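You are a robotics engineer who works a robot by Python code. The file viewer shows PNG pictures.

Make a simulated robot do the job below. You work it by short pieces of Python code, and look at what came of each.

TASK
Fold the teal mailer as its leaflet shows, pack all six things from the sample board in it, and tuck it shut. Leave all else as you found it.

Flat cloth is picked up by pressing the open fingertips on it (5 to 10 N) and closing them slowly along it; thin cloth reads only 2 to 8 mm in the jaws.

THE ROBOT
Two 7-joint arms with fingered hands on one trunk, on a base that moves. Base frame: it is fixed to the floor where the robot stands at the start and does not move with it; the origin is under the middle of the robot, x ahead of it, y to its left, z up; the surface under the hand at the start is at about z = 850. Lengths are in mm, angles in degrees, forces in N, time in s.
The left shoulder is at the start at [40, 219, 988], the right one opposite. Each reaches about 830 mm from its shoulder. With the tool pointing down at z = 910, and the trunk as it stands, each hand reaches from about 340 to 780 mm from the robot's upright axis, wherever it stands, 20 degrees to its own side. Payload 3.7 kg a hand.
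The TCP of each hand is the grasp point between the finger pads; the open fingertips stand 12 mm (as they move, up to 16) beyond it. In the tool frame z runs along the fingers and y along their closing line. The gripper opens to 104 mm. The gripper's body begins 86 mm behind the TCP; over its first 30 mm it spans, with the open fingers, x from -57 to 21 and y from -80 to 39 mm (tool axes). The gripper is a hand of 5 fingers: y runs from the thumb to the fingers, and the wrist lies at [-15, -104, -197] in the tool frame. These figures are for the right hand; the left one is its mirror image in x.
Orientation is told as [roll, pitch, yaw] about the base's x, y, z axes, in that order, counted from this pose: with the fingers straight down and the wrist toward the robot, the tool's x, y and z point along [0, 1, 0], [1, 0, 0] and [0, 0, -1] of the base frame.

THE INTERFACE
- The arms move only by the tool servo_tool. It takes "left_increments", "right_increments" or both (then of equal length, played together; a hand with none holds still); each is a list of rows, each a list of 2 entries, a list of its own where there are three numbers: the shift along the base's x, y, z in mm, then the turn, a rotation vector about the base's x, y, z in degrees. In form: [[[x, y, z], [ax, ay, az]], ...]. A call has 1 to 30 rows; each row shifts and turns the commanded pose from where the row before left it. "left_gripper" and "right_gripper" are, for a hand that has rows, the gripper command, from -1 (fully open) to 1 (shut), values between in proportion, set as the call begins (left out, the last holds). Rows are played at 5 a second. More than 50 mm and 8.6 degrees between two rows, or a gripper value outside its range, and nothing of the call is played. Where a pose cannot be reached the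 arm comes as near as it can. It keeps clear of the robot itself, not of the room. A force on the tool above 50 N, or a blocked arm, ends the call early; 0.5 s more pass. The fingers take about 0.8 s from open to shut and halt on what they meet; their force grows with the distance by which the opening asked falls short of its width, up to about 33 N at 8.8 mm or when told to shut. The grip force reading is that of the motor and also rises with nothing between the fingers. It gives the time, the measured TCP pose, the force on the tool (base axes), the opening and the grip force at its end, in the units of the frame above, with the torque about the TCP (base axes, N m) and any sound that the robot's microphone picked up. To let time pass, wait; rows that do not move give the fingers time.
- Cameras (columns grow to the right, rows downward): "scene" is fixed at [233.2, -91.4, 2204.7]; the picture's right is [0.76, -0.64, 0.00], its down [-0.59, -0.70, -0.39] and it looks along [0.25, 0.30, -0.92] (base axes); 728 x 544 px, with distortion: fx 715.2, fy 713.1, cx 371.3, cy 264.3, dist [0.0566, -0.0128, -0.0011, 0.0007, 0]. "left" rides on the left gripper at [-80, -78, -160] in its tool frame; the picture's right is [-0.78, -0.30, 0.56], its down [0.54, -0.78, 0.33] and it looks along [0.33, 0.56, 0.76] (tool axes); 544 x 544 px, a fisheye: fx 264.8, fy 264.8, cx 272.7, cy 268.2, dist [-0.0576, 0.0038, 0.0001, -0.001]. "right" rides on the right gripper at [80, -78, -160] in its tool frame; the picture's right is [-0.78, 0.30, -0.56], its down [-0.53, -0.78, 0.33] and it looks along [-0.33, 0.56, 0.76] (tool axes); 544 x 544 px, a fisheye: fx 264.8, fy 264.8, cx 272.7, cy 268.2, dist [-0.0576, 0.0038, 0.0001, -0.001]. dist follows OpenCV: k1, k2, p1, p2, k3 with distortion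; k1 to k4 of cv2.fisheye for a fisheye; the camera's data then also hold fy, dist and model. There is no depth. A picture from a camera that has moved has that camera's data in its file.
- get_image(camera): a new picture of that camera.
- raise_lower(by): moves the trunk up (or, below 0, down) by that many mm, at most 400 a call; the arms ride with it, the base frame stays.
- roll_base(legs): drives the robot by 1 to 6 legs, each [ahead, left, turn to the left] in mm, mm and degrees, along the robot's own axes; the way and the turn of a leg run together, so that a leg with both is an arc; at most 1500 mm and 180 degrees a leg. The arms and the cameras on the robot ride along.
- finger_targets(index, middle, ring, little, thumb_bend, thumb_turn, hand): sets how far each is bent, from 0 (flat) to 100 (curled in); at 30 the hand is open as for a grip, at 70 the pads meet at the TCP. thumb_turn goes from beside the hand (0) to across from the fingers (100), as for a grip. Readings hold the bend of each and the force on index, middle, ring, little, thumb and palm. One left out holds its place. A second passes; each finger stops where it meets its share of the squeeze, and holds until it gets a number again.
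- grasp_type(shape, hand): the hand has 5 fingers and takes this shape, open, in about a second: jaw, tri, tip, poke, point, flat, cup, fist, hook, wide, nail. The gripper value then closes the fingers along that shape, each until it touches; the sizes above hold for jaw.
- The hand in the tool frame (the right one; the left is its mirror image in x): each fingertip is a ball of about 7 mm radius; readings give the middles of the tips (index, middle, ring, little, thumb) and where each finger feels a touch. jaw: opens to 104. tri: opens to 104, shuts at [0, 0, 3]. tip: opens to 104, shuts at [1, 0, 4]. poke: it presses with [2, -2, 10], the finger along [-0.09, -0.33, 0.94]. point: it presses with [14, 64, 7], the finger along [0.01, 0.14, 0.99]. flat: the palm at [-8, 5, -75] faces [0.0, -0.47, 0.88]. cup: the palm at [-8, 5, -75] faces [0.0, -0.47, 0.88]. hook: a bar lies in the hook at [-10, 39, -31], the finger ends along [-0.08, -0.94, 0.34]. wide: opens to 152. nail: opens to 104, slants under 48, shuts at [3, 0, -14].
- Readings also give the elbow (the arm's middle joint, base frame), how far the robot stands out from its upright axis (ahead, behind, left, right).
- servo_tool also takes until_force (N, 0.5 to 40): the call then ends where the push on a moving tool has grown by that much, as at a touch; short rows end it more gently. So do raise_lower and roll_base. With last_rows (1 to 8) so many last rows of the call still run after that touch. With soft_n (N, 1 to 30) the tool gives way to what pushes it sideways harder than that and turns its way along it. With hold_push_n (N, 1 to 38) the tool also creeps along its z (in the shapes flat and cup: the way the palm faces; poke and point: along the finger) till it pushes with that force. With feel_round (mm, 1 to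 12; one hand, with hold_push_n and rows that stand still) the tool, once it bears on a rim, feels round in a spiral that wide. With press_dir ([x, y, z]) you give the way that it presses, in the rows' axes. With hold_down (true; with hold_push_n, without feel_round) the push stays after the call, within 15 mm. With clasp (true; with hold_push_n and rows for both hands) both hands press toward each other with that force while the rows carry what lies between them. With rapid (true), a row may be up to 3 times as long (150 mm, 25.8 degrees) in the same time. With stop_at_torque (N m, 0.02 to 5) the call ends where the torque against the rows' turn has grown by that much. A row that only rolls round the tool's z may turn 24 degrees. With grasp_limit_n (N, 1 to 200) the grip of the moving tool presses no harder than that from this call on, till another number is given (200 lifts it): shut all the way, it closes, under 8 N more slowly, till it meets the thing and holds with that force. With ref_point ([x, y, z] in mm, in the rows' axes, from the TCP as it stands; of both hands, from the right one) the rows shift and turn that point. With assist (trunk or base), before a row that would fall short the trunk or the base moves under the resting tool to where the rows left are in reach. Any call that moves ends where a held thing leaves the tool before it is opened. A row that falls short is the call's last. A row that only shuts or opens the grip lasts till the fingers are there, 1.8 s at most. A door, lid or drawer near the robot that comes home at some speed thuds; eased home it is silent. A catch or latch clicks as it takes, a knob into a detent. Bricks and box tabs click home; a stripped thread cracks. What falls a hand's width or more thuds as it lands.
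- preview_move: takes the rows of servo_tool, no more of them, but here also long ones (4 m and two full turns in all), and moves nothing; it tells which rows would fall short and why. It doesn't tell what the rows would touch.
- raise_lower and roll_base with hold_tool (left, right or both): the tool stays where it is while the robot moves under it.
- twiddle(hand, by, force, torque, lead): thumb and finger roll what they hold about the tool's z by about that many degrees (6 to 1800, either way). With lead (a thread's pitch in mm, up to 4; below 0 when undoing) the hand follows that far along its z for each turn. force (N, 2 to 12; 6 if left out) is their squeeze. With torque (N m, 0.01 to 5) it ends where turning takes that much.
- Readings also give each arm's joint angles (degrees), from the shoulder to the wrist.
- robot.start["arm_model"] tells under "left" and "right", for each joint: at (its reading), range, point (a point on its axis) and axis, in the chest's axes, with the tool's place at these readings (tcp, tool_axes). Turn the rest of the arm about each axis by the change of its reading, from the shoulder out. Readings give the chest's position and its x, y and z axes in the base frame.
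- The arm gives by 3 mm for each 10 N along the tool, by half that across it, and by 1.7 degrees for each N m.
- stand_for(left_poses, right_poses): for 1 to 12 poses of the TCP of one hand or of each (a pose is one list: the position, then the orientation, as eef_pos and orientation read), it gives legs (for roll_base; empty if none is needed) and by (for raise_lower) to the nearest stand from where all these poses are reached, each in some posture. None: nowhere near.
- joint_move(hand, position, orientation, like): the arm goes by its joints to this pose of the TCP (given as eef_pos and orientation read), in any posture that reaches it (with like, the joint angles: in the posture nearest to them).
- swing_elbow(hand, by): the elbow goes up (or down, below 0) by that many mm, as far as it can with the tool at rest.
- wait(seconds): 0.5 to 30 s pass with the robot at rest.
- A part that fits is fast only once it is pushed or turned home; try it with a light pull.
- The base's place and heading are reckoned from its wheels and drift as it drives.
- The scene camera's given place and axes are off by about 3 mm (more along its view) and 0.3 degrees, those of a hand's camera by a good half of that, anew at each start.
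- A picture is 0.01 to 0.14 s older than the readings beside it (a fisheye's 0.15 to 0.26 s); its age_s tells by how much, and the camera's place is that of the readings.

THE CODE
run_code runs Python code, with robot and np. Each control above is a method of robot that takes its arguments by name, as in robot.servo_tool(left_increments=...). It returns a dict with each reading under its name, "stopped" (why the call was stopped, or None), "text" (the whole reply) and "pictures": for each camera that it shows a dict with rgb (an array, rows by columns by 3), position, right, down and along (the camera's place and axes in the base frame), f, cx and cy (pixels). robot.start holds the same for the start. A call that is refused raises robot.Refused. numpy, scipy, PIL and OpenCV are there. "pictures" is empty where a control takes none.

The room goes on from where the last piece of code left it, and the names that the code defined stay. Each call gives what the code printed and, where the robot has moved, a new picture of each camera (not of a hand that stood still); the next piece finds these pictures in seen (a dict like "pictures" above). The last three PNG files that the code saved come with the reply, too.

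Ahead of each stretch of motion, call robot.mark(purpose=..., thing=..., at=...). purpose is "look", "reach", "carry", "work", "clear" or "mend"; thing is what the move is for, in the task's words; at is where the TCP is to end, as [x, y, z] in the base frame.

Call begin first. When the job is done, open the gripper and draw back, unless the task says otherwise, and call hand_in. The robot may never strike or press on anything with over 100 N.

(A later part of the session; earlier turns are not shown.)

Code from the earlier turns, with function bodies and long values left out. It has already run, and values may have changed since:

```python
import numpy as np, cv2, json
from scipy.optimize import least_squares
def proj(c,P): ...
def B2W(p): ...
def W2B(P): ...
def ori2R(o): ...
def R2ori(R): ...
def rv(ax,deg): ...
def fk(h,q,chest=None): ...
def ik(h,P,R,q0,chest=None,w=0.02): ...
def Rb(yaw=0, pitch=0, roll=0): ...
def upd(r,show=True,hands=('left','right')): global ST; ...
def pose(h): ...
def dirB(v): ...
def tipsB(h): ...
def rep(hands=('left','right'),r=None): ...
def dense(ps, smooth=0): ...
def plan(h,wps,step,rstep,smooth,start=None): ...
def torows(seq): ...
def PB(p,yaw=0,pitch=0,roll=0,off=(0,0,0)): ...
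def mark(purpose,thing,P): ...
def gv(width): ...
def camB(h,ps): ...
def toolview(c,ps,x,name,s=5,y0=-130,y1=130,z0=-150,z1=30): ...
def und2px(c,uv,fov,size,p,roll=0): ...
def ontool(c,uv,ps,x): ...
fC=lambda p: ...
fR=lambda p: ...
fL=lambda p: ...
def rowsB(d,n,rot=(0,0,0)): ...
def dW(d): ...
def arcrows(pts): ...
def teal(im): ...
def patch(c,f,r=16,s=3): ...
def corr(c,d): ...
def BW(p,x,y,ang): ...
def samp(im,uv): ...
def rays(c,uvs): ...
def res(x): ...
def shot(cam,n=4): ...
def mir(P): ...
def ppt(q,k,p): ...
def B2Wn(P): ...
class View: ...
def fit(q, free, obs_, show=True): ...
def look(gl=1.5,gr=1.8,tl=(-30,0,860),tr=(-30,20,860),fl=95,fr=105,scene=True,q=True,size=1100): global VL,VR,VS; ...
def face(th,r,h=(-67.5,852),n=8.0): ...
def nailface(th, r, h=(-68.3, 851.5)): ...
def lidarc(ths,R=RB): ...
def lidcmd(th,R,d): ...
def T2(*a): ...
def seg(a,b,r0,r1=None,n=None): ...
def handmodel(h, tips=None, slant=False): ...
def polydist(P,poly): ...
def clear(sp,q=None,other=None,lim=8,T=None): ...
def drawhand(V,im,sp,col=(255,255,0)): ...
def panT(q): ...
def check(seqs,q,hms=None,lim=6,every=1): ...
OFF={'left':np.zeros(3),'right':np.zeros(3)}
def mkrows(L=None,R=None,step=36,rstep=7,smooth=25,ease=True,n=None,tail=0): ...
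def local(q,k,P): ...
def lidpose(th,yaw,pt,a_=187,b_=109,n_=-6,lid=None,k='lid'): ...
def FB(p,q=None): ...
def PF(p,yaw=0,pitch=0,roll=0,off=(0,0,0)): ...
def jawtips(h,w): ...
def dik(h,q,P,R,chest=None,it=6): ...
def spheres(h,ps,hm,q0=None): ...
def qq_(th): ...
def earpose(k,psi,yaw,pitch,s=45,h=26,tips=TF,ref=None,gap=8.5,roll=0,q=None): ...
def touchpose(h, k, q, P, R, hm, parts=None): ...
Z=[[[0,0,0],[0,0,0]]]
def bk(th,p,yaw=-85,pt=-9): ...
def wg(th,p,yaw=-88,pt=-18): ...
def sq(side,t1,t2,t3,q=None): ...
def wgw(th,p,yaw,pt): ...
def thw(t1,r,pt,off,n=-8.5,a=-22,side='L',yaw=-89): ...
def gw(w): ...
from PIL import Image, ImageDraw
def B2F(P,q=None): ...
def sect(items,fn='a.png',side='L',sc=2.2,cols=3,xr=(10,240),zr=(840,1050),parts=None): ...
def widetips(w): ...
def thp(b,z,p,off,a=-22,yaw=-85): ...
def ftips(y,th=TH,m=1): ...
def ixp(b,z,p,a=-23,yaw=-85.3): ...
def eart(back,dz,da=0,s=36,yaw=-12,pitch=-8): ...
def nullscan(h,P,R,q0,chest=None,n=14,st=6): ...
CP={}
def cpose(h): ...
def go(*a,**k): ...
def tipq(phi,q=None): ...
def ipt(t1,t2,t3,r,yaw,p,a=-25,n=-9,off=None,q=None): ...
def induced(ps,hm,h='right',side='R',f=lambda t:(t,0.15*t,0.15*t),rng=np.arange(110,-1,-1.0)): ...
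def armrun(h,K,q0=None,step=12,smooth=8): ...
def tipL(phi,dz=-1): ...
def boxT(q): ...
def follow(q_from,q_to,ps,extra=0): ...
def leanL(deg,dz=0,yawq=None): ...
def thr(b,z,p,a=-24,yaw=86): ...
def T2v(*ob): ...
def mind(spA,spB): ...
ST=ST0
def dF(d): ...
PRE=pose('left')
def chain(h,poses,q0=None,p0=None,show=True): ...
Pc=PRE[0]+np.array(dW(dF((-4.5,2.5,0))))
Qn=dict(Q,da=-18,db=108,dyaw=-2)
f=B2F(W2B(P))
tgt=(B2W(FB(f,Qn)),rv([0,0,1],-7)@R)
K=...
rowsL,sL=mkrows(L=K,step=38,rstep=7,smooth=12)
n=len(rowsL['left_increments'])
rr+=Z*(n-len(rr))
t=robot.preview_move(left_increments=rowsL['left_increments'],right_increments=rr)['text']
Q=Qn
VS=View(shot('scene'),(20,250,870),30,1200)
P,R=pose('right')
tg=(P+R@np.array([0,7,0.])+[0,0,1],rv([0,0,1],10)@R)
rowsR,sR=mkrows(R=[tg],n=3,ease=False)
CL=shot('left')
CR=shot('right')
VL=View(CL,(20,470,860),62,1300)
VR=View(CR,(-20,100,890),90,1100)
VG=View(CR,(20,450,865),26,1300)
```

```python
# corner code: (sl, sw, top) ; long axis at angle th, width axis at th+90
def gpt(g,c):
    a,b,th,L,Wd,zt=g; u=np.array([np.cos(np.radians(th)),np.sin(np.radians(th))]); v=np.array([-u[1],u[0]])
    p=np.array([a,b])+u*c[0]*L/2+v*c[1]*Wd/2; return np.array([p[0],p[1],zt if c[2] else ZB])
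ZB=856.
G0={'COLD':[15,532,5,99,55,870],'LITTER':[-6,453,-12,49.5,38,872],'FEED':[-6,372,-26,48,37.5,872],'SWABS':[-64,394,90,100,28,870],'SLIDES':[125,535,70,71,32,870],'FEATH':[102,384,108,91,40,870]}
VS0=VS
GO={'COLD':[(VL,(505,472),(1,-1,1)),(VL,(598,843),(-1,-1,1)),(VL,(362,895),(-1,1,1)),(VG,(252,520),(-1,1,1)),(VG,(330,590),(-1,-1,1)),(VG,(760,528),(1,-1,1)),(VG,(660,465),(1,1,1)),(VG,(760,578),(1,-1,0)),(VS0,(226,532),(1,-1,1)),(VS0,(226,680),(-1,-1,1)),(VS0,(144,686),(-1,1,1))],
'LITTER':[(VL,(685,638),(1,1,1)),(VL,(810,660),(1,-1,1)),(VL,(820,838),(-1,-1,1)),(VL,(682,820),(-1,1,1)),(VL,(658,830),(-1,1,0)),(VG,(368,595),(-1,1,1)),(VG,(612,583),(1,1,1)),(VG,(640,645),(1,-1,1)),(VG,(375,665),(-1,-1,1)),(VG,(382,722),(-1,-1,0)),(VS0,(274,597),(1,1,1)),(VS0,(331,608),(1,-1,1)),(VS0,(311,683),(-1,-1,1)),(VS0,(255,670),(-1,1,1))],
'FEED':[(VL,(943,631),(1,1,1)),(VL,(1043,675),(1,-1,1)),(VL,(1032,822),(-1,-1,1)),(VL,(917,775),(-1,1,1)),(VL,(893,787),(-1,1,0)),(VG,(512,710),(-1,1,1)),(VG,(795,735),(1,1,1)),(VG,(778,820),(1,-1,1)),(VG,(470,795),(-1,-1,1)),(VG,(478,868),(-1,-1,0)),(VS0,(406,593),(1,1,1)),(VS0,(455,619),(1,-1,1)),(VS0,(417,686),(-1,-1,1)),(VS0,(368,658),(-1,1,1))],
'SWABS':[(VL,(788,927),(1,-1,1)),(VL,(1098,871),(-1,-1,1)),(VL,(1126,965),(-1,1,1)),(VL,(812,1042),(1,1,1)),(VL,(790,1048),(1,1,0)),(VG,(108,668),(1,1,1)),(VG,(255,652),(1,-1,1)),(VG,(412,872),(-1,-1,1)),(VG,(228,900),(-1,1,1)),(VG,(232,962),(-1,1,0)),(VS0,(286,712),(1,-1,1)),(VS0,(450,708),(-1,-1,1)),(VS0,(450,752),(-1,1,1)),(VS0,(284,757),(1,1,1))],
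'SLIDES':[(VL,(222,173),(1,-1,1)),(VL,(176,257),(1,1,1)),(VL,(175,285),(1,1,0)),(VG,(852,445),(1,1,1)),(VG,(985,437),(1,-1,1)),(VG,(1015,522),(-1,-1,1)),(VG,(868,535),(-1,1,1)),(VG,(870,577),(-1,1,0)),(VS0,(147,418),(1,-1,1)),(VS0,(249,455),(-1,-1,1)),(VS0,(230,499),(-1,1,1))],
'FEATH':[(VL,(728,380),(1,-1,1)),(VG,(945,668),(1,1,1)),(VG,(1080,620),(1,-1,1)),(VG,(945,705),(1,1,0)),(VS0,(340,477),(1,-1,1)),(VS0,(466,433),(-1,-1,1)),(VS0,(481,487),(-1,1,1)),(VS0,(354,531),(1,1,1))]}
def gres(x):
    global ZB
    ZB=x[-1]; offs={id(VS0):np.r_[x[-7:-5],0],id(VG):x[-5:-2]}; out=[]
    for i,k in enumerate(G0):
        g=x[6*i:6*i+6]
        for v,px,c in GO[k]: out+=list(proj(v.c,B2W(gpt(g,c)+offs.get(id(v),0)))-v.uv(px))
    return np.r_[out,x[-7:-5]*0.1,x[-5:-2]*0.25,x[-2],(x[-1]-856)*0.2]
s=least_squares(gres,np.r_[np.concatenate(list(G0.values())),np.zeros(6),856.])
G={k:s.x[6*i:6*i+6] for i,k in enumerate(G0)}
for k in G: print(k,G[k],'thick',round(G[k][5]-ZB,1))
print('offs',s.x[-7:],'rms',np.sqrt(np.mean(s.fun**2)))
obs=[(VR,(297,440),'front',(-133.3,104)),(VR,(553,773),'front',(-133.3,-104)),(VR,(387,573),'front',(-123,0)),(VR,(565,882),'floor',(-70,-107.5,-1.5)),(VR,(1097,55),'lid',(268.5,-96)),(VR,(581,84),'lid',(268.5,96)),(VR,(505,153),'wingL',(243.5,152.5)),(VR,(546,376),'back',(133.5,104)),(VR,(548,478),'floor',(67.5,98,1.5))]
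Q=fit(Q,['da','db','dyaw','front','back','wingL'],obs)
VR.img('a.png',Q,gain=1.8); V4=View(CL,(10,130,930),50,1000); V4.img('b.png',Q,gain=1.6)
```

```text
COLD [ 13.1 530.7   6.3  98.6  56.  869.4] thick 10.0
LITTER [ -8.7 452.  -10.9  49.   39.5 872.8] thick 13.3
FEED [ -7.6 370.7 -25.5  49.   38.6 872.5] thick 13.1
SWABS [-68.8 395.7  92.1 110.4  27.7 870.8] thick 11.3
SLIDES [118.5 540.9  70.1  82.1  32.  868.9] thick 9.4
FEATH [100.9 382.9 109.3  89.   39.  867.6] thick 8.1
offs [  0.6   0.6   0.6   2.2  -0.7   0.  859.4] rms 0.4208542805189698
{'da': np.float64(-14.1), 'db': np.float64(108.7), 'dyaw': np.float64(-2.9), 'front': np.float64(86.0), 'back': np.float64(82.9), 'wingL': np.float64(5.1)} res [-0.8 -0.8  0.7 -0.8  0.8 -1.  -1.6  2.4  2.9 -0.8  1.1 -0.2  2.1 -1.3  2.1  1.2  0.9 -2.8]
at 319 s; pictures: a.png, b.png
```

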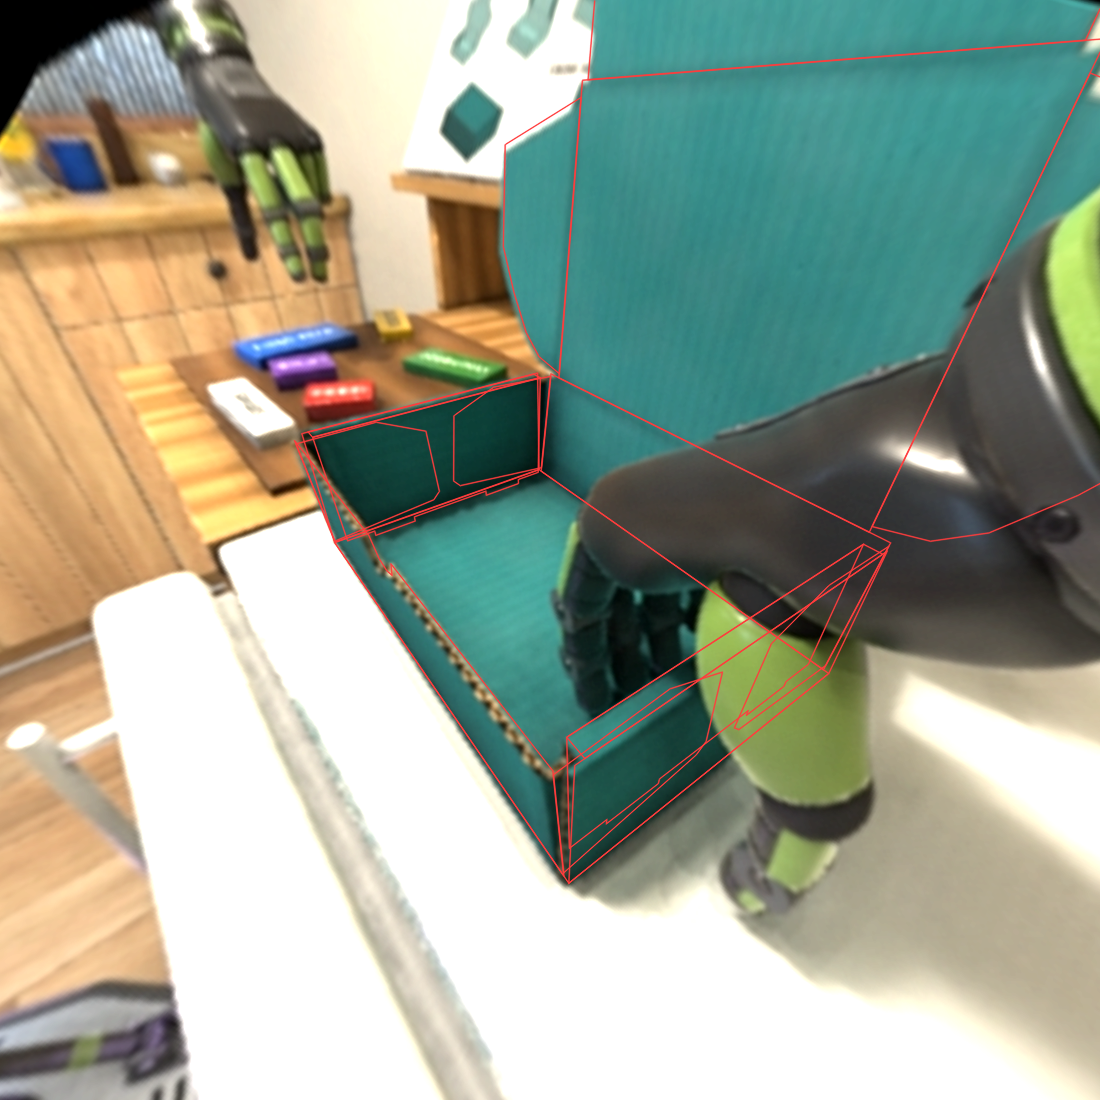

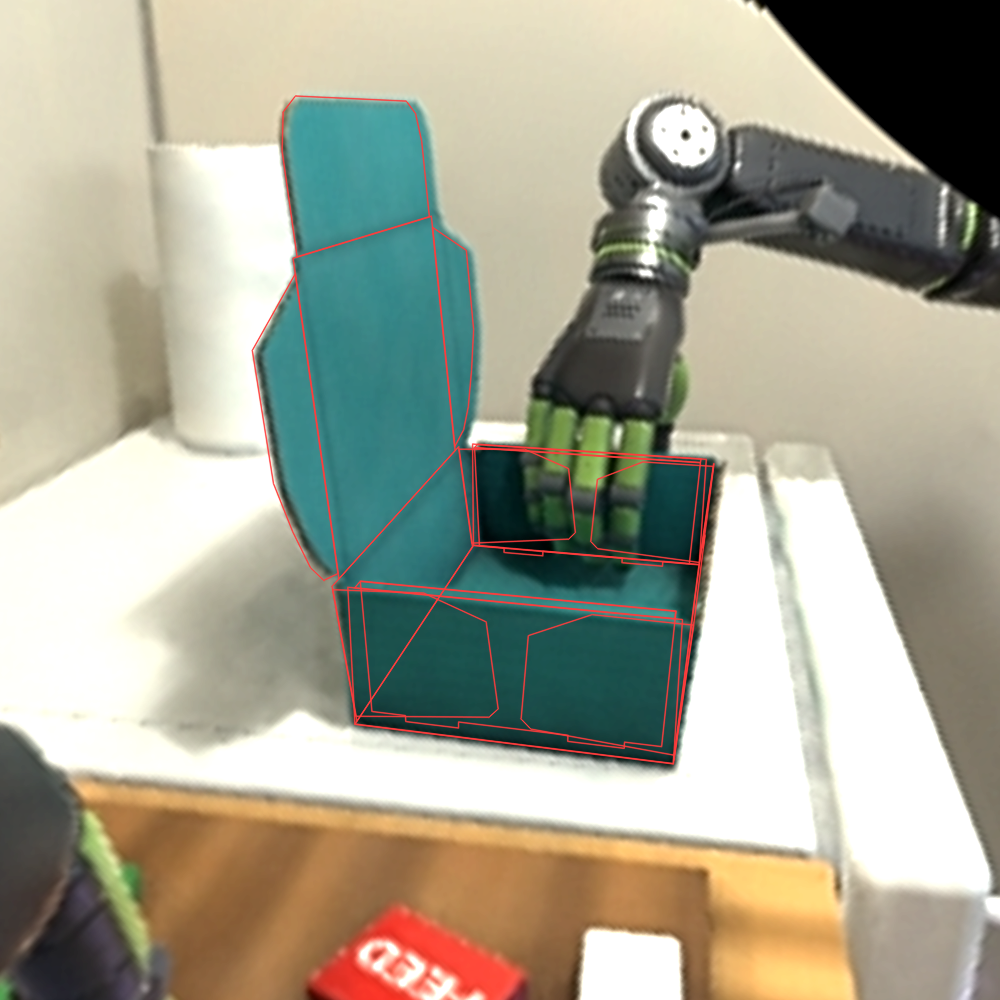

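```python
def tritips(w):
    y=w/2+7.3; return np.array([[-8.4,y+1,3.5],[9,y,4.4],[24.6,-8.4,-56.7],[36.4,-8.4,-64.3],[-1.2,-y-0.5,3.]])
def hmT(w): return handmodel('left',tritips(w))
for nm,p,w,roll in [('COLD',(8,-36,865),56+8,0),('FEATH',(8,31,865),39+8,0),('SWABS',(10,31,875),28+8,0),('FEED',(22,-36,877),49+8,0),('FEED',(22,-36,877),49+8,8),('FEED',(22,-36,877),49+8,-8),('LITTER',(-20,-36,877),57,0),('SLIDES',(1,-36,892),40,0)]:
    print(nm,roll,clear(spheres('left',PF(p,-90,0,roll),hmT(w)),Q,None,12).replace('/floor','/F'))
Rw=[('up',(pose('right')[0]+[0,0,75],pose('right')[1])),('wait',PF((-50,-185,985),45,-15))]
q=chain('right',Rw+[('tuck0',PF((88,-25,1095),0,0)),('tuck.5',PF((58,-25,1082),0,-45)),('tuck1',PF((45,-25,1051),0,-95)),('tuck2',PF((47,-25,1040),0,-110))])
```

```text
COLD 0 index/fridge:12 index/F:9 index/efR:2 index/ebR:8 index/sideR:5 index/ridgeR:4 index/inR:-2 indextip/fridge:4 indextip/F:2 indextip/inR:12 middle/fridge:10 middle/F:7 middle/ebR:2 middle/sideR:3 middle/ridgeR:4 middle/inR:-4 middletip/fridge:4 middletip/F:1 thumb/F:10 thumbtip/fridge:5 thumbtip/F:2 palm/lid:11
FEATH 0 index/fridge:11 index/F:8 indextip/fridge:4 indextip/F:2 middle/fridge:9 middle/F:6 middletip/fridge:4 middletip/F:1 thumb/F:10 thumbtip/fridge:5 thumbtip/F:2 palm/lid:11
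SWABS 0 indextip/F:11 middletip/F:11 thumbtip/F:12 palm/lid:10
FEED 0 index/ebR:6 index/sideR:7 index/ridgeR:0 index/inR:0 middle/ebR:3 middle/sideR:5 middle/ridgeR:-2 middle/inR:-2 little/back:4 little/lid:1 littletip/lid:12 palm/lid:-2 wrist/lid:3 wrist/tuck:0
FEED 8 index/efR:11 index/ebR:6 index/sideR:7 index/ridgeR:0 index/inR:0 middle/ebR:3 middle/sideR:5 middle/ridgeR:-2 middle/inR:-2 little/lid:10 palm/lid:11
FEED -8 index/ebR:6 index/sideR:7 index/ridgeR:0 index/inR:0 middle/ebR:3 middle/sideR:5 middle/ridgeR:-1 middle/inR:-2 middletip/F:11 ring/back:10 ring/lid:7 little/back:-4 little/lid:-11 littletip/back:10 littletip/lid:3 palm/lid:-13 wrist/lid:-22 wrist/tuck:-28 wrist/wingL:-8
LITTER 0 index/efR:3 index/sideR:7 index/ridgeR:0 index/inR:0 middle/efR:2 middle/sideR:5 middle/ridgeR:-2 middle/inR:-2
SLIDES 0 index/ridgeR:6 index/inR:6 middle/sideR:10 middle/ridgeR:4 middle/inR:4
up         [ 74  13 -52  62  88 -92 -53] elbow [-320 -159 1052] wrist [ -52  -90 1148] err 0.0
wait       [ 60  36 -39  92  83 -72 -21] elbow [-425 -250 1006] wrist [-176 -187 1148] err 0.0
tuck0      [ 97 -10 -56  41  50 -83  28] elbow [-276  -40 1171] wrist [ -32   70 1292] err 0.0
tuck.5     [ 75  13 -67  99   5 -69  64] elbow [-320 -156 1048] wrist [-171   76 1148] err 0.0
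tuck1      [ 54  12 -78  85 -84 -63 118] elbow [-363 -134  942] wrist [-158   76  930] err 0.0
tuck2      [  54    5  -82   64 -102  -77  136] elbow [-347  -99  941] wrist [-119   74  875] err 0.0
at 319 s; pictures: none, as the robot has not moved
```

```python
def boxdist(sp,g,zb):
    a,b,th,L,Wd,zt=g; out={}
    for k,v in sp.items():
        if k=='_e': continue
        d=v[:,:2]-[a,b]; c,s_=np.cos(np.radians(th)),np.sin(np.radians(th)); x=d@[c,s_]; y=d@[-s_,c]
        e=np.c_[np.abs(x)-L/2,np.abs(y)-Wd/2,np.abs(v[:,2]-(zt+zb)/2)-(zt-zb)/2]
        out[k]=(np.linalg.norm(np.maximum(e,0),axis=1)-v[:,3]).min()
    k=min(out,key=out.get); return k,round(float(out[k]),1)
def inbox(name,a,b,ztop,along=0): 
    p=FB((a,b,0)); g=G[name]; return [p[0],p[1],Q['dyaw']+along,g[3],g[4],ztop]
for nm,p,w,roll in [('COLD',(8,-27,865),56+8,0),('FEATH',(8,42,865),39+8,0),('SWABS',(10,42,875),28+8,0),('FEED',(22,-27,877),49+8,8),('LITTER',(-20,-27,877),57,0),('SLIDES',(1,-27,892),40,0)]:
    sp=spheres('left',PF(p,-90,0,roll),hmT(w))
    print(nm,[x for x in clear(sp,Q,None,14).split() if 'floor' not in x and 'fridge' not in x])
print(boxdist(spheres('left',PF((8,42,865),-90),hmT(47)),inbox('COLD',8,-27,865),853))
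print(boxdist(spheres('left',PF((22,-27,877),-90,0,8),hmT(57)),inbox('SWABS',10,42,877),863))
PICK={'COLD':(G['COLD'][2]-90,56,0),'FEATH':(G['FEATH'][2]-90,39,0),'SWABS':(G['SWABS'][2]-90,28,0),'FEED':(G['FEED'][2],49,8),'LITTER':(G['LITTER'][2],49,0),'SLIDES':(G['SLIDES'][2]-90,32,0)}
left_=list(PICK)
for k,(yaw,w,roll) in PICK.items():
    left_.remove(k); sp=spheres('left',PB((G[k][0],G[k][1],869),yaw,0,roll),hmT(w+14))
    print(k,round(yaw,1),[(o,boxdist(sp,G[o],857)) for o in left_ if boxdist(sp,G[o],857)[1]<20],[x for x in clear(sp,Q,None,14).split() if 'goods' not in x and 'board' not in x and 'table' not in x])
```

```text
COLD ['index/efR:10', 'index/ridgeR:12', 'index/inR:7', 'middle/ebR:11', 'middle/sideR:12', 'middle/ridgeR:11', 'middle/inR:5', 'little/lid:13', 'palm/lid:11', 'wrist/lid:13', 'wrist/tuck:13']
FEATH ['little/lid:13', 'thumb/efL:12', 'thumb/ebL:9', 'thumb/sideL:11', 'thumb/ridgeL:4', 'thumb/inL:4', 'palm/lid:11']
SWABS ['little/lid:12', 'thumb/ebL:12', 'thumb/sideL:13', 'thumb/ridgeL:6', 'thumb/inL:6', 'palm/lid:10']
FEED ['index/ridgeR:9', 'index/inR:9', 'middle/ebR:12', 'middle/sideR:14', 'middle/ridgeR:7', 'middle/inR:7', 'little/back:13', 'little/lid:10', 'palm/lid:11']
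LITTER ['index/efR:12', 'index/ridgeR:9', 'index/inR:9', 'middle/efR:11', 'middle/sideR:14', 'middle/ridgeR:7', 'middle/inR:7']
SLIDES ['middle/ridgeR:12', 'middle/inR:12']
('middle', -4.1)
('thumb', 8.4)
COLD -83.7 [('LITTER', ('index', 3.5))] []
FEATH 19.3 [] ['cam/wingL:9']
SWABS 2.1 [('FEED', ('index', -3.6)), ('LITTER', ('middle', 19.5))] []
FEED -25.5 [] []
LITTER -10.9 [] []
SLIDES -19.9 [] []
at 319 s; pictures: none, as the robot has not moved
```

```python
LAY={'COLD':((8,33,865),0),'FEATH':((8,-34,865),0),'FEED':((22,33,877),8),'LITTER':((-20,33,877),0),'SWABS':((10,-33,875),0),'SLIDES':((1,33,892),0)}
TOP={'COLD':865,'FEATH':863,'FEED':880,'LITTER':880,'SWABS':876,'SLIDES':891}
done=[]; left_=list(LAY)
for k,(p,roll) in LAY.items():
    yaw,w,_=PICK[k]; left_.remove(k)
    sp=spheres('left',PB((G[k][0],G[k][1],869),yaw,0,roll),hmT(w+12))
    print(k,'pick',[(o,boxdist(sp,G[o],857)) for o in left_ if boxdist(sp,G[o],857)[1]<20])
    sp=spheres('left',PF(p,-90,0,roll),hmT(w+7))
    print('   place',[x for x in clear(sp,Q,None,10).split() if 'floor' not in x and 'fridge' not in x],[(o,boxdist(sp,inbox(o,*LAY[o][0][:2],TOP[o],90 if o in('FEED','LITTER') else 0),853)) for o in done])
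    done.append(k)
```

```text
COLD pick [('LITTER', ('index', 3.8))]
   place ['thumb/ridgeL:10', 'thumb/inL:8'] []
FEATH pick []
   place ['index/efR:7', 'index/ridgeR:10', 'index/inR:4', 'middle/ebR:8', 'middle/sideR:9', 'middle/ridgeR:10', 'middle/inR:2'] [('COLD', ('thumbtip', -1.2))]
FEED pick [('SWABS', ('thumb', 1.6))]
   place ['thumb/inL:10'] [('COLD', ('indextip', 4.1)), ('FEATH', ('indextip', 7.6))]
LITTER pick [('SWABS', ('thumb', 3.1))]
   place ['thumb/inL:10'] [('COLD', ('middletip', 3.6)), ('FEATH', ('indextip', 8.4)), ('FEED', ('middletip', 10.4))]
SWABS pick []
   place ['index/ridgeR:9', 'index/inR:8', 'middle/ridgeR:8', 'middle/inR:6'] [('COLD', ('thumbtip', 7.5)), ('FEATH', ('middletip', 1.7)), ('FEED', ('thumb', 1.8)), ('LITTER', ('thumb', 5.3))]
SLIDES pick []
   place [] [('COLD', ('middletip', 15.6)), ('FEATH', ('middletip', 25.0)), ('FEED', ('middletip', 0.9)), ('LITTER', ('indextip', 2.1)), ('SWABS', ('middle', 16.8))]
at 319 s; pictures: none, as the robot has not moved
```

```python
P,R=pose('right')
KR=[(P+[0,0,68],R),PF((-55,-178,965),55,-8)]
gk=G['COLD']; yaw=PICK['COLD'][0]
KL=[PB((gk[0],gk[1]+1,881),yaw)]
seqs=go(L=KL,R=KR,step=26,smooth=10,preview=True); check({'right':seqs['right']},Q,lim=8)
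mark('reach','COLD PACK',PB((gk[0],gk[1]+1,869),yaw))
go(L=KL,R=KR,step=26,smooth=10,left_gripper=gv(70))
print(ST['left_fingertips'])
VL=View(shot('left'),(gk[0],gk[1],865),55,1000); im=VL.img('a.png',None,gain=1.3)
def drawg(V,fn,gs,zb=857,gain=1.3):
    V.img(fn,None,gain=gain); im=np.array(Image.open(fn).convert('RGB'))
    for g in gs:
        pts=V.px(np.array([gpt(g,c) for c in [(1,1,1),(1,-1,1),(-1,-1,1),(-1,1,1)]]))
        cv2.polylines(im,[np.round(pts).astype(np.int32)],True,(255,255,0),1)
    Image.fromarray(im).save(fn)
drawg(VL,'a.png',G.values())
```

```text
8 rows; every row is in reach
t 321.0 stopped: None
   | left joints allow a turn about the tool's z of: [110.0, -220.0]
   | right joints allow a turn about the tool's z of: [210.0, -80.0]
   | stops so far: 1, the hardest at 52 N
  left tcpB [ 11.4 528.8 877.4] rpyB [ -0.1  -0.1 -83.9] F [ 0.7 -0.1  0.2] w 71.9 ff [0.0, 0.0, 0.0, 0.0, 0.0, 0.0] elbowB [-277.4  677.5 1100.9]
  right tcpB [-77.8 -65.2 967.1] rpyB [-0.1 -7.7 52.1] F [-0.7  0.5 -0.3] w 60.8 ff [0.1, 0.1, 0.1, 0.1, 0.0, 0.0] elbowB [-399.3 -240.1 1012.4]
[[-9.5, 41.7, 3.7], [8.3, 41.6, 4.5], [24.5, -6.6, -54.7], [35.8, -7.8, -62.2], [-0.2, -42.8, 3.3]]
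at 321 s; pictures: scene, right, left, a.png
```

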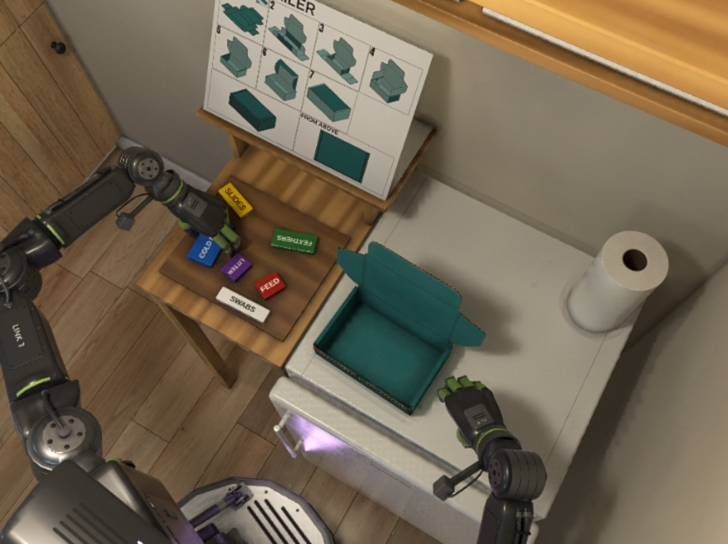

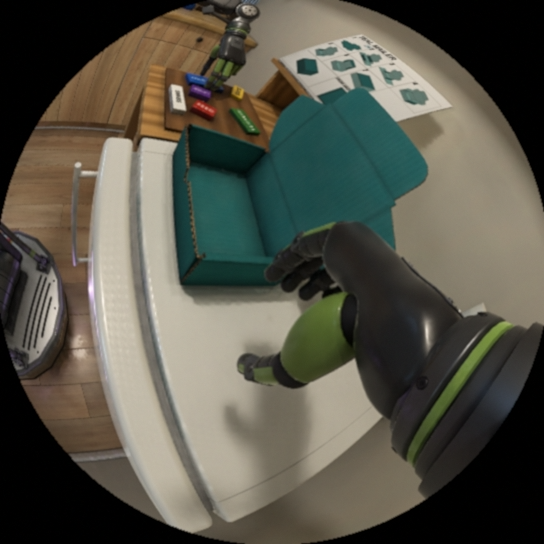

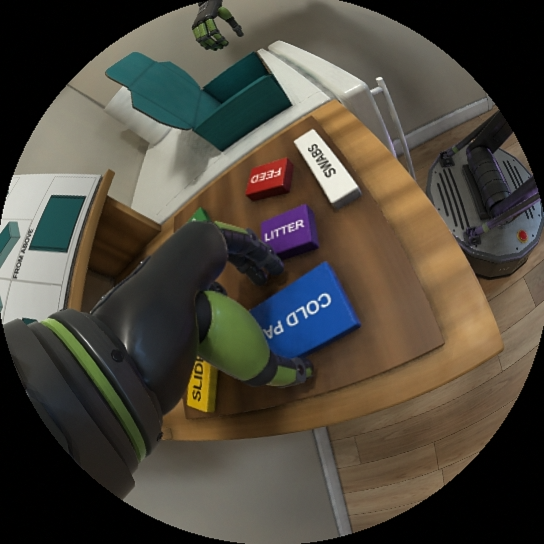

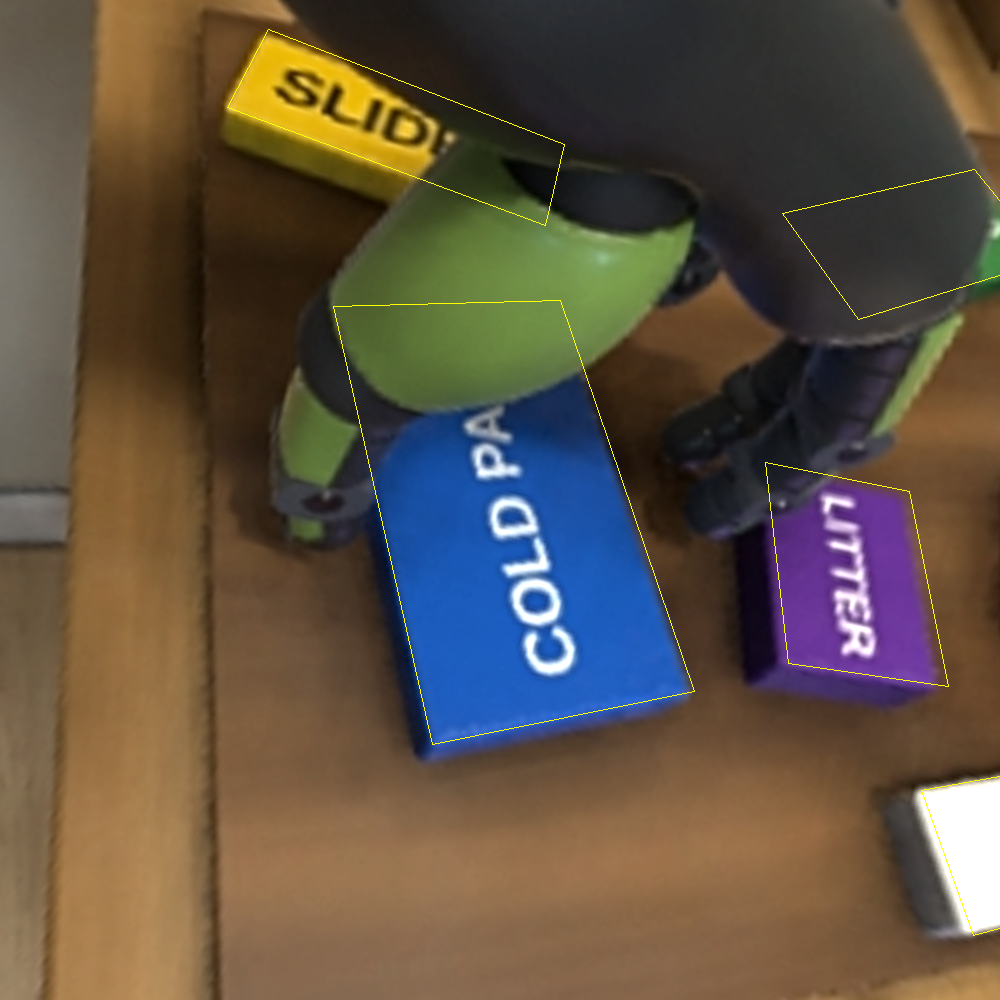

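```python
upd(robot.servo_tool(left_increments=rowsB((1.5,2.8,-4),1)+rowsB((0,0,-12),4),until_force=2),hands=('left',))
print(tipsB('left'))
```

```text
t 322.4 stopped: stopped in row 5 (left hand): the force on the tool changed by as much as was asked; the commanded pose now lies on the row's line, as far along as the tool got
   | left joints allow a turn about the tool's z of: [100.0, -220.0]
   | stops so far: 1, the hardest at 52 N
   | stopped in row 5 (left hand): the force on the tool changed by as much as was asked; the commanded pose now lies on the row's line, as far along as the tool got
  left tcpB [ 14.5 533.  871. ] rpyB [ -0.1  -0.2 -83.9] F [-0.7  0.7 -1.2] w 71.9 ff [0.1, 0.1, 0.1, 0.1, 0.1, 0.0] elbowB [-272.4  676.9 1097.9]
[[  9.5 490.5 867.5]
 [ 27.2 492.5 866.6]
 [ 38.2 542.4 925.6]
 [ 49.4 544.8 933.1]
 [  9.8 575.5 867.6]]
at 322 s; pictures: scene, left
```

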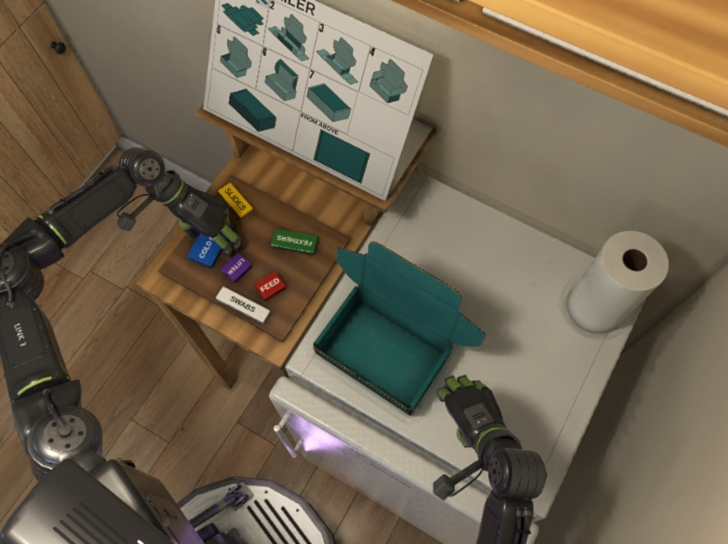

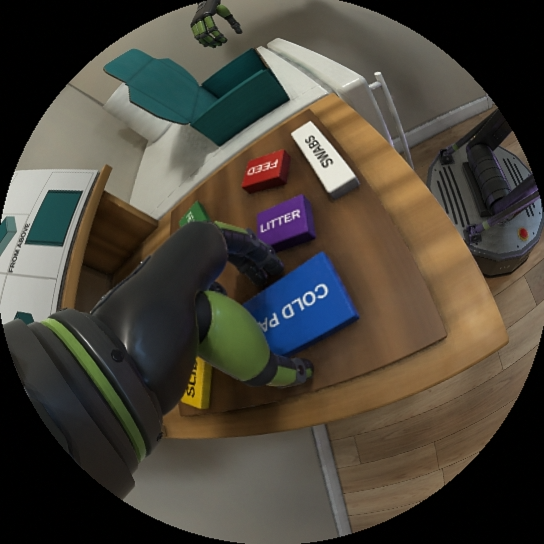

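```python
upd(robot.servo_tool(left_increments=rowsB((-0.5,-1,-4.5),4),until_force=3.5),hands=('left',))
print(tipsB('left'))
```

```text
t 323.6 stopped: stopped in row 4 (left hand): the force on the tool changed by as much as was asked; the commanded pose now lies on the row's line, as far along as the tool got
   | left_touch: [-, [12.1, 42.0, 12.0], -, -, [-4.7, -47.4, 10.6]]
   | left joints allow a turn about the tool's z of: [100.0, -220.0]
   | stops so far: 1, the hardest at 52 N
   | stopped in row 4 (left hand): the force on the tool changed by as much as was asked; the commanded pose now lies on the row's line, as far along as the tool got
  left tcpB [ 14.6 533.1 870.7] rpyB [  0.   -0.2 -83.9] F [ 1.  -0.2  1.2] w 71.5 ff [0.1, 1.3, 0.0, 0.0, 0.4, 0.0] elbowB [-272.4  676.9 1097.9]
[[  9.6 490.6 867.1]
 [ 27.3 492.6 866.3]
 [ 38.3 542.4 925.4]
 [ 49.4 544.8 932.9]
 [  9.9 575.6 867.3]]
at 324 s; pictures: scene
```

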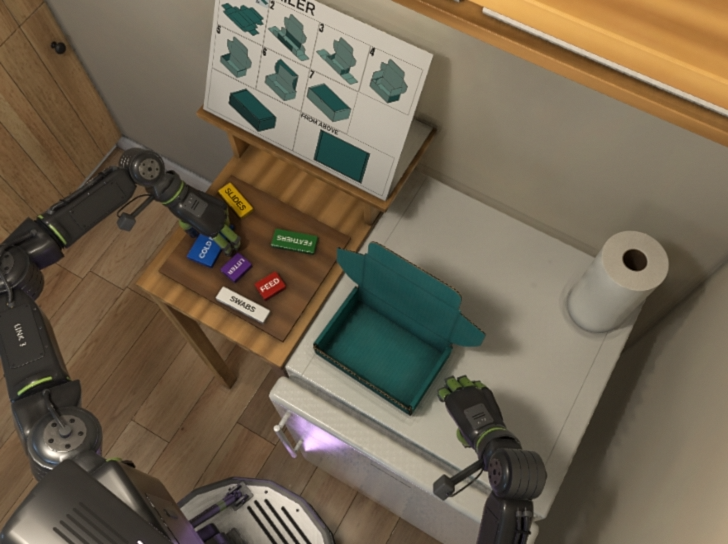

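```python
upd(robot.servo_tool(left_increments=Z,left_gripper=1,grasp_limit_n=12),hands=('left',))
print(ST['left_fingertips'],tipsB('left'))
VL=View(shot('left'),(gk[0],gk[1],865),55,1000); drawg(VL,'a.png',G.values())
```

```text
t 324.4 stopped: None
   | left_mean force: [0.09, 0.3, 2.05]
   | left_touch: [-, [13.2, 34.3, 12.1], -, -, [-4.0, -44.1, 12.6]]
   | right_mean force: [0.1, -0.23, 0.02]
   | left joints allow a turn about the tool's z of: [100.0, -220.0]
   | stops so far: 1, the hardest at 52 N
  left tcpB [ 14.2 533.6 870.8] rpyB [ -0.1  -0.1 -83.9] F [0.2 0.5 2.3] w 59.9 ff [0.0, 0.9, 0.1, 0.1, 1.6, 0.0] elbowB [-272.4  676.9 1097.9]
[[-8.8, 35.3, 3.7], [9.1, 35.2, 3.3], [24.5, -6.6, -54.7], [35.8, -7.8, -62.2], [0.3, -38.9, 3.0]] [[  9.2 497.6 867.2]
 [ 27.  499.6 867.5]
 [ 38.  542.9 925.4]
 [ 49.1 545.3 932.9]
 [ 10.4 572.3 867.7]]
at 324 s; pictures: scene, left, a.png
```

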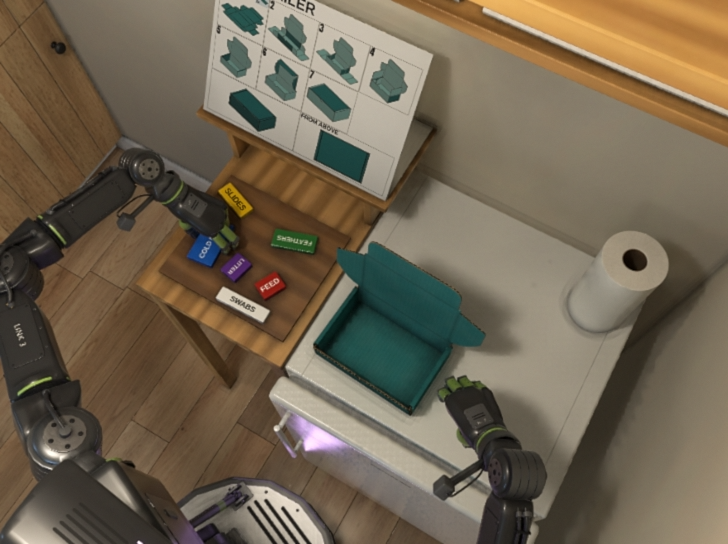

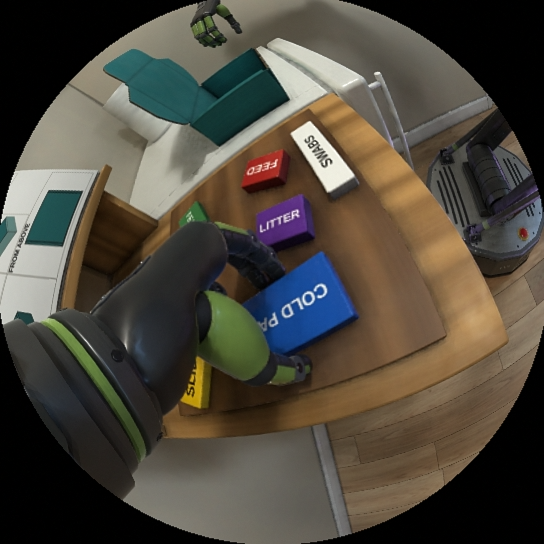

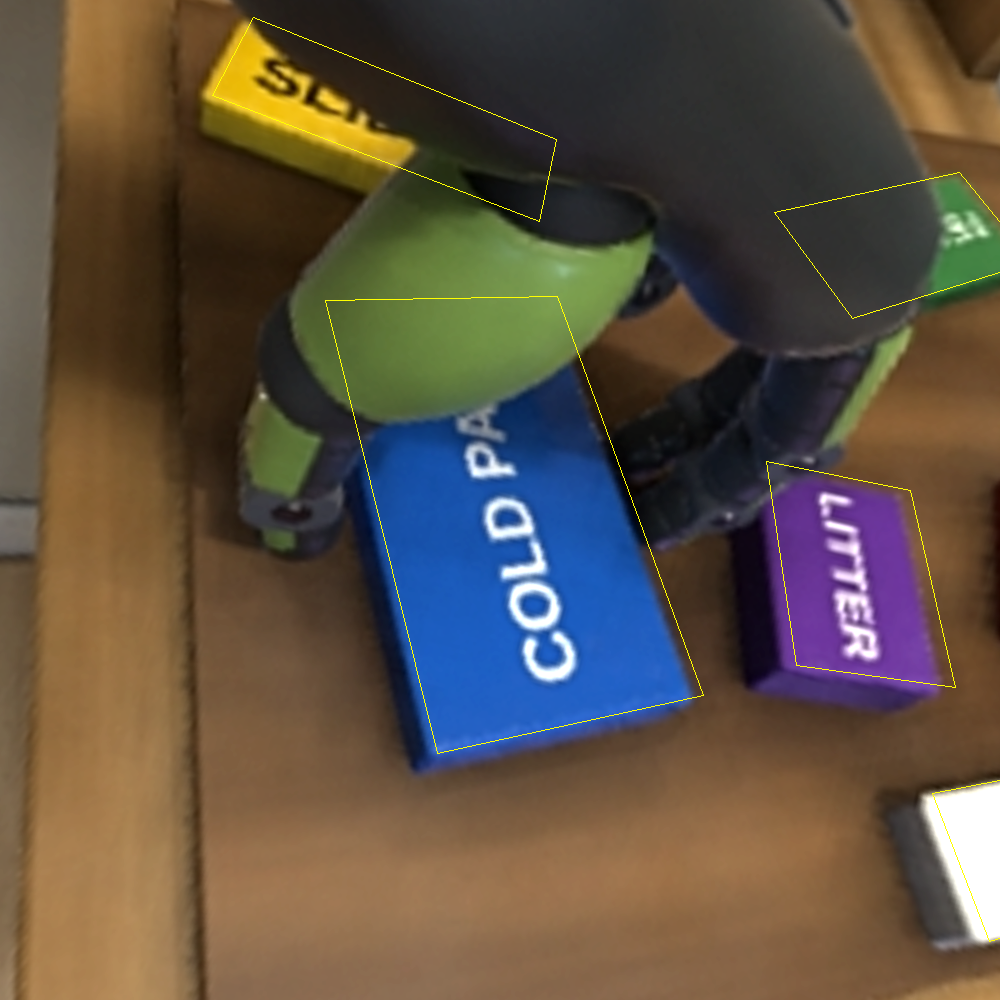

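```python
upd(robot.servo_tool(left_increments=rowsB((0,0,1.0),1)+Z*3,left_gripper=1,grasp_limit_n=12),hands=('left',))
print(ST['left_fingertips'],tipsB('left'))
```

```text
t 325.6 stopped: None
   | left_mean force: [-0.17, 0.13, -0.36]
   | left_touch: [[-8.9, 25.8, 3.8], [9.3, 25.2, 3.6], -, -, [-0.5, -30.0, 2.8]]
   | right_mean force: [0.24, 0.07, 0.15]
   | left joints allow a turn about the tool's z of: [100.0, -220.0]
   | stops so far: 1, the hardest at 52 N
  left tcpB [ 14.3 532.7 871.1] rpyB [ -0.1  -0.1 -83.9] F [ 0.3 -0.6 -0.7] w 49.0 ff [6.0, 5.4, 0.0, 0.1, 11.5, 0.0] elbowB [-272.4  676.9 1097.9]
[[-9.0, 29.4, 4.6], [9.0, 29.9, 4.1], [25.3, -6.5, -61.5], [35.7, -7.2, -66.8], [0.1, -35.4, 2.8]] [[  8.5 502.6 866.6]
 [ 26.4 504.  867. ]
 [ 38.9 542.  932.5]
 [ 49.2 543.8 937.8]
 [ 10.7 568.  868.2]]
at 326 s; pictures: scene, left
```

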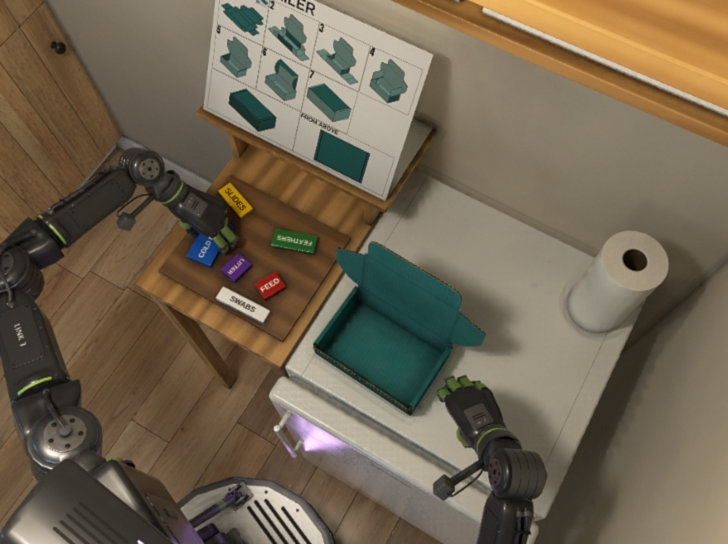

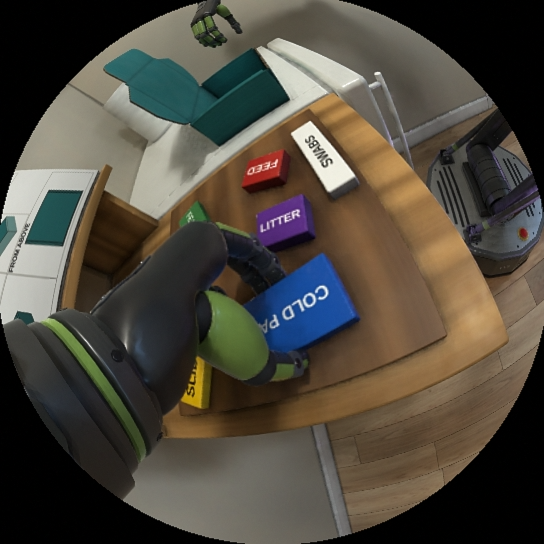

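```python
ZBD=858.7
def held(k):
    t=ST['left_touch'] if 'left_touch' in ST else None
    f=np.array(ST['left_fingertips']); yc=((f[0,1]+f[1,1])/2+f[4,1])/2+0.5
    return yc
def objsph(k,zb,yc,acrossL=False):
    g=G[k]; Lx,Ly=(g[4],g[3]) if acrossL else (g[3],g[4])
    return np.array([[x,yc+y,zb-2,2] for x in np.linspace(-Lx/2+2,Lx/2-2,7) for y in np.linspace(-Ly/2+2,Ly/2-2,3)])
yc=held('COLD'); P,R=pose('left'); zb=P[2]-ZBD; print(yc,zb)
K=[(P+[0,0,30],R),PB((0,470,935),-86),PF((4,190,950),-90),PF((7,38+yc,948),-90),PF((8,38+yc,853+zb+9),-90)]
seqs=go(L=K,step=34,smooth=22,preview=True)
hm=handmodel('left'); hm['obj']=objsph('COLD',zb,yc)
check(seqs,Q,{'left':hm},lim=8)
```

```text
-2.375 12.399999999999977
16 rows; every row is in reach
1 left index/goods:7 indextip/goods:0 middle/goods:6 middletip/goods:1 thumbtip/goods:2 obj/goods:-1
15 left thumb/ridgeL:8 thumb/inL:8
16 left thumb/inL:8
at 326 s; pictures: scene
```

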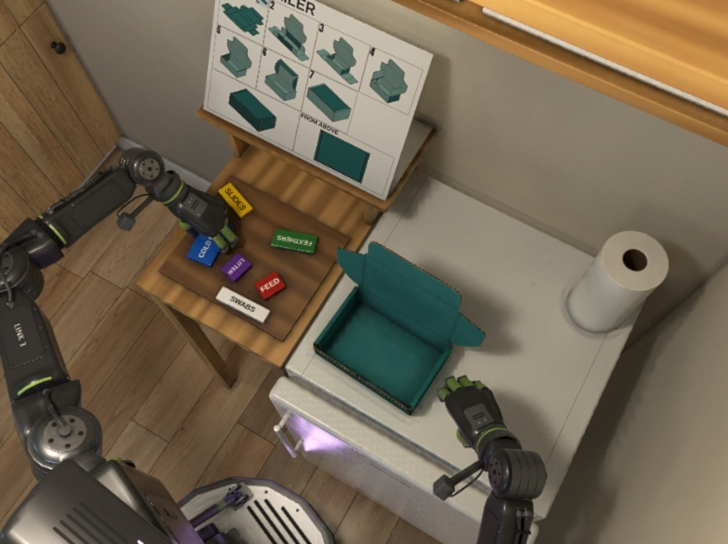

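```python
def multi(h,segs,rstep=7.5,start=None):
    # segs: list of (waypoints, step, smooth); one flowing row list
    cur=start or cpose(h); seq=[cur]
    for i,(K,step,sm) in enumerate(segs):
        at,c=plan(h,K,step,rstep,sm,cur); N=max(1,int(np.ceil(c))); w=np.ones(N)
        if i==0 and N>=3: w=np.r_[0.5,w]
        if i==len(segs)-1 and N>=2: w=np.r_[w,0.5]
        u=np.cumsum(w)/w.sum(); seq+=[at(x) for x in u]; cur=seq[-1]
    return seq
def run(h,seq,hm=None,lim=6,dry=False,ignore=('goods',),**kw):
    rows=torows(seq); q0=np.array(ST[h+'_joint angles'],float); hm=hm or handmodel(h); o='right' if h=='left' else 'left'
    spo=spheres(o,pose(o),handmodel(o),np.array(ST[o+'_joint angles'],float))
    for i,ps in enumerate(seq[1:]):
        s=[x for x in clear(spheres(h,ps,hm,q0),Q,spo,lim).replace('other ','other_').split() if not any(g in x for g in ignore)]
        if s: print(i+1,' '.join(s))
    t=robot.preview_move(**{h+'_increments':rows})['text']; ok='every row is in reach' in t
    print(len(rows),'rows',t.split('\n')[0])
    if dry or not ok: return
    r=upd(robot.servo_tool(**{h+'_increments':rows},**kw),hands=(h,)); CP.clear(); OFF[h]=np.zeros(3); CMD[h]=seq[-1] if not r.get('stopped') else None
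    return r
CMD={}
seq=multi('left',[([(P+[0,0,30],R),PB((0,470,935),-86),PF((4,190,950),-90),PF((7,37+yc,950),-90),PF((8,38+yc,915),-90)],36,20),([PF((8,38+yc,853+zb+8),-90)],18,1)])
mark('carry','COLD PACK',PF((8,38+yc,853+zb),-90))
run('left',seq,hm)
print(B2F(W2B(pose('left')[0])))
VR=View(shot('right'),FB((0,20,880)),55,1000); VR.img('a.png',Q,gain=1.8)
VL=View(shot('left'),FB((0,20,870)),85,1000); VL.img('b.png',Q,gain=1.8)
```

```text
18 rows every row is in reach
t 329.6 stopped: None
   | left_touch: [[-9.4, 25.8, 4.5], [8.6, 24.8, 4.3], -, -, [-0.4, -30.1, 3.6]]
   | left joints allow a turn about the tool's z of: [90.0, -210.0]
   | stops so far: 1, the hardest at 52 N
  left tcpB [ -4.3 141.5 871.7] rpyB [  0.2   0.2 -92.6] F [ 0.7  0.2 -1.2] w 49.1 ff [6.0, 5.5, 0.1, 0.1, 11.5, 0.0] elbowB [-139.   497.7 1061. ]
[  8.1  33.3 871.7]
at 330 s; pictures: scene, left, a.png, b.png
```

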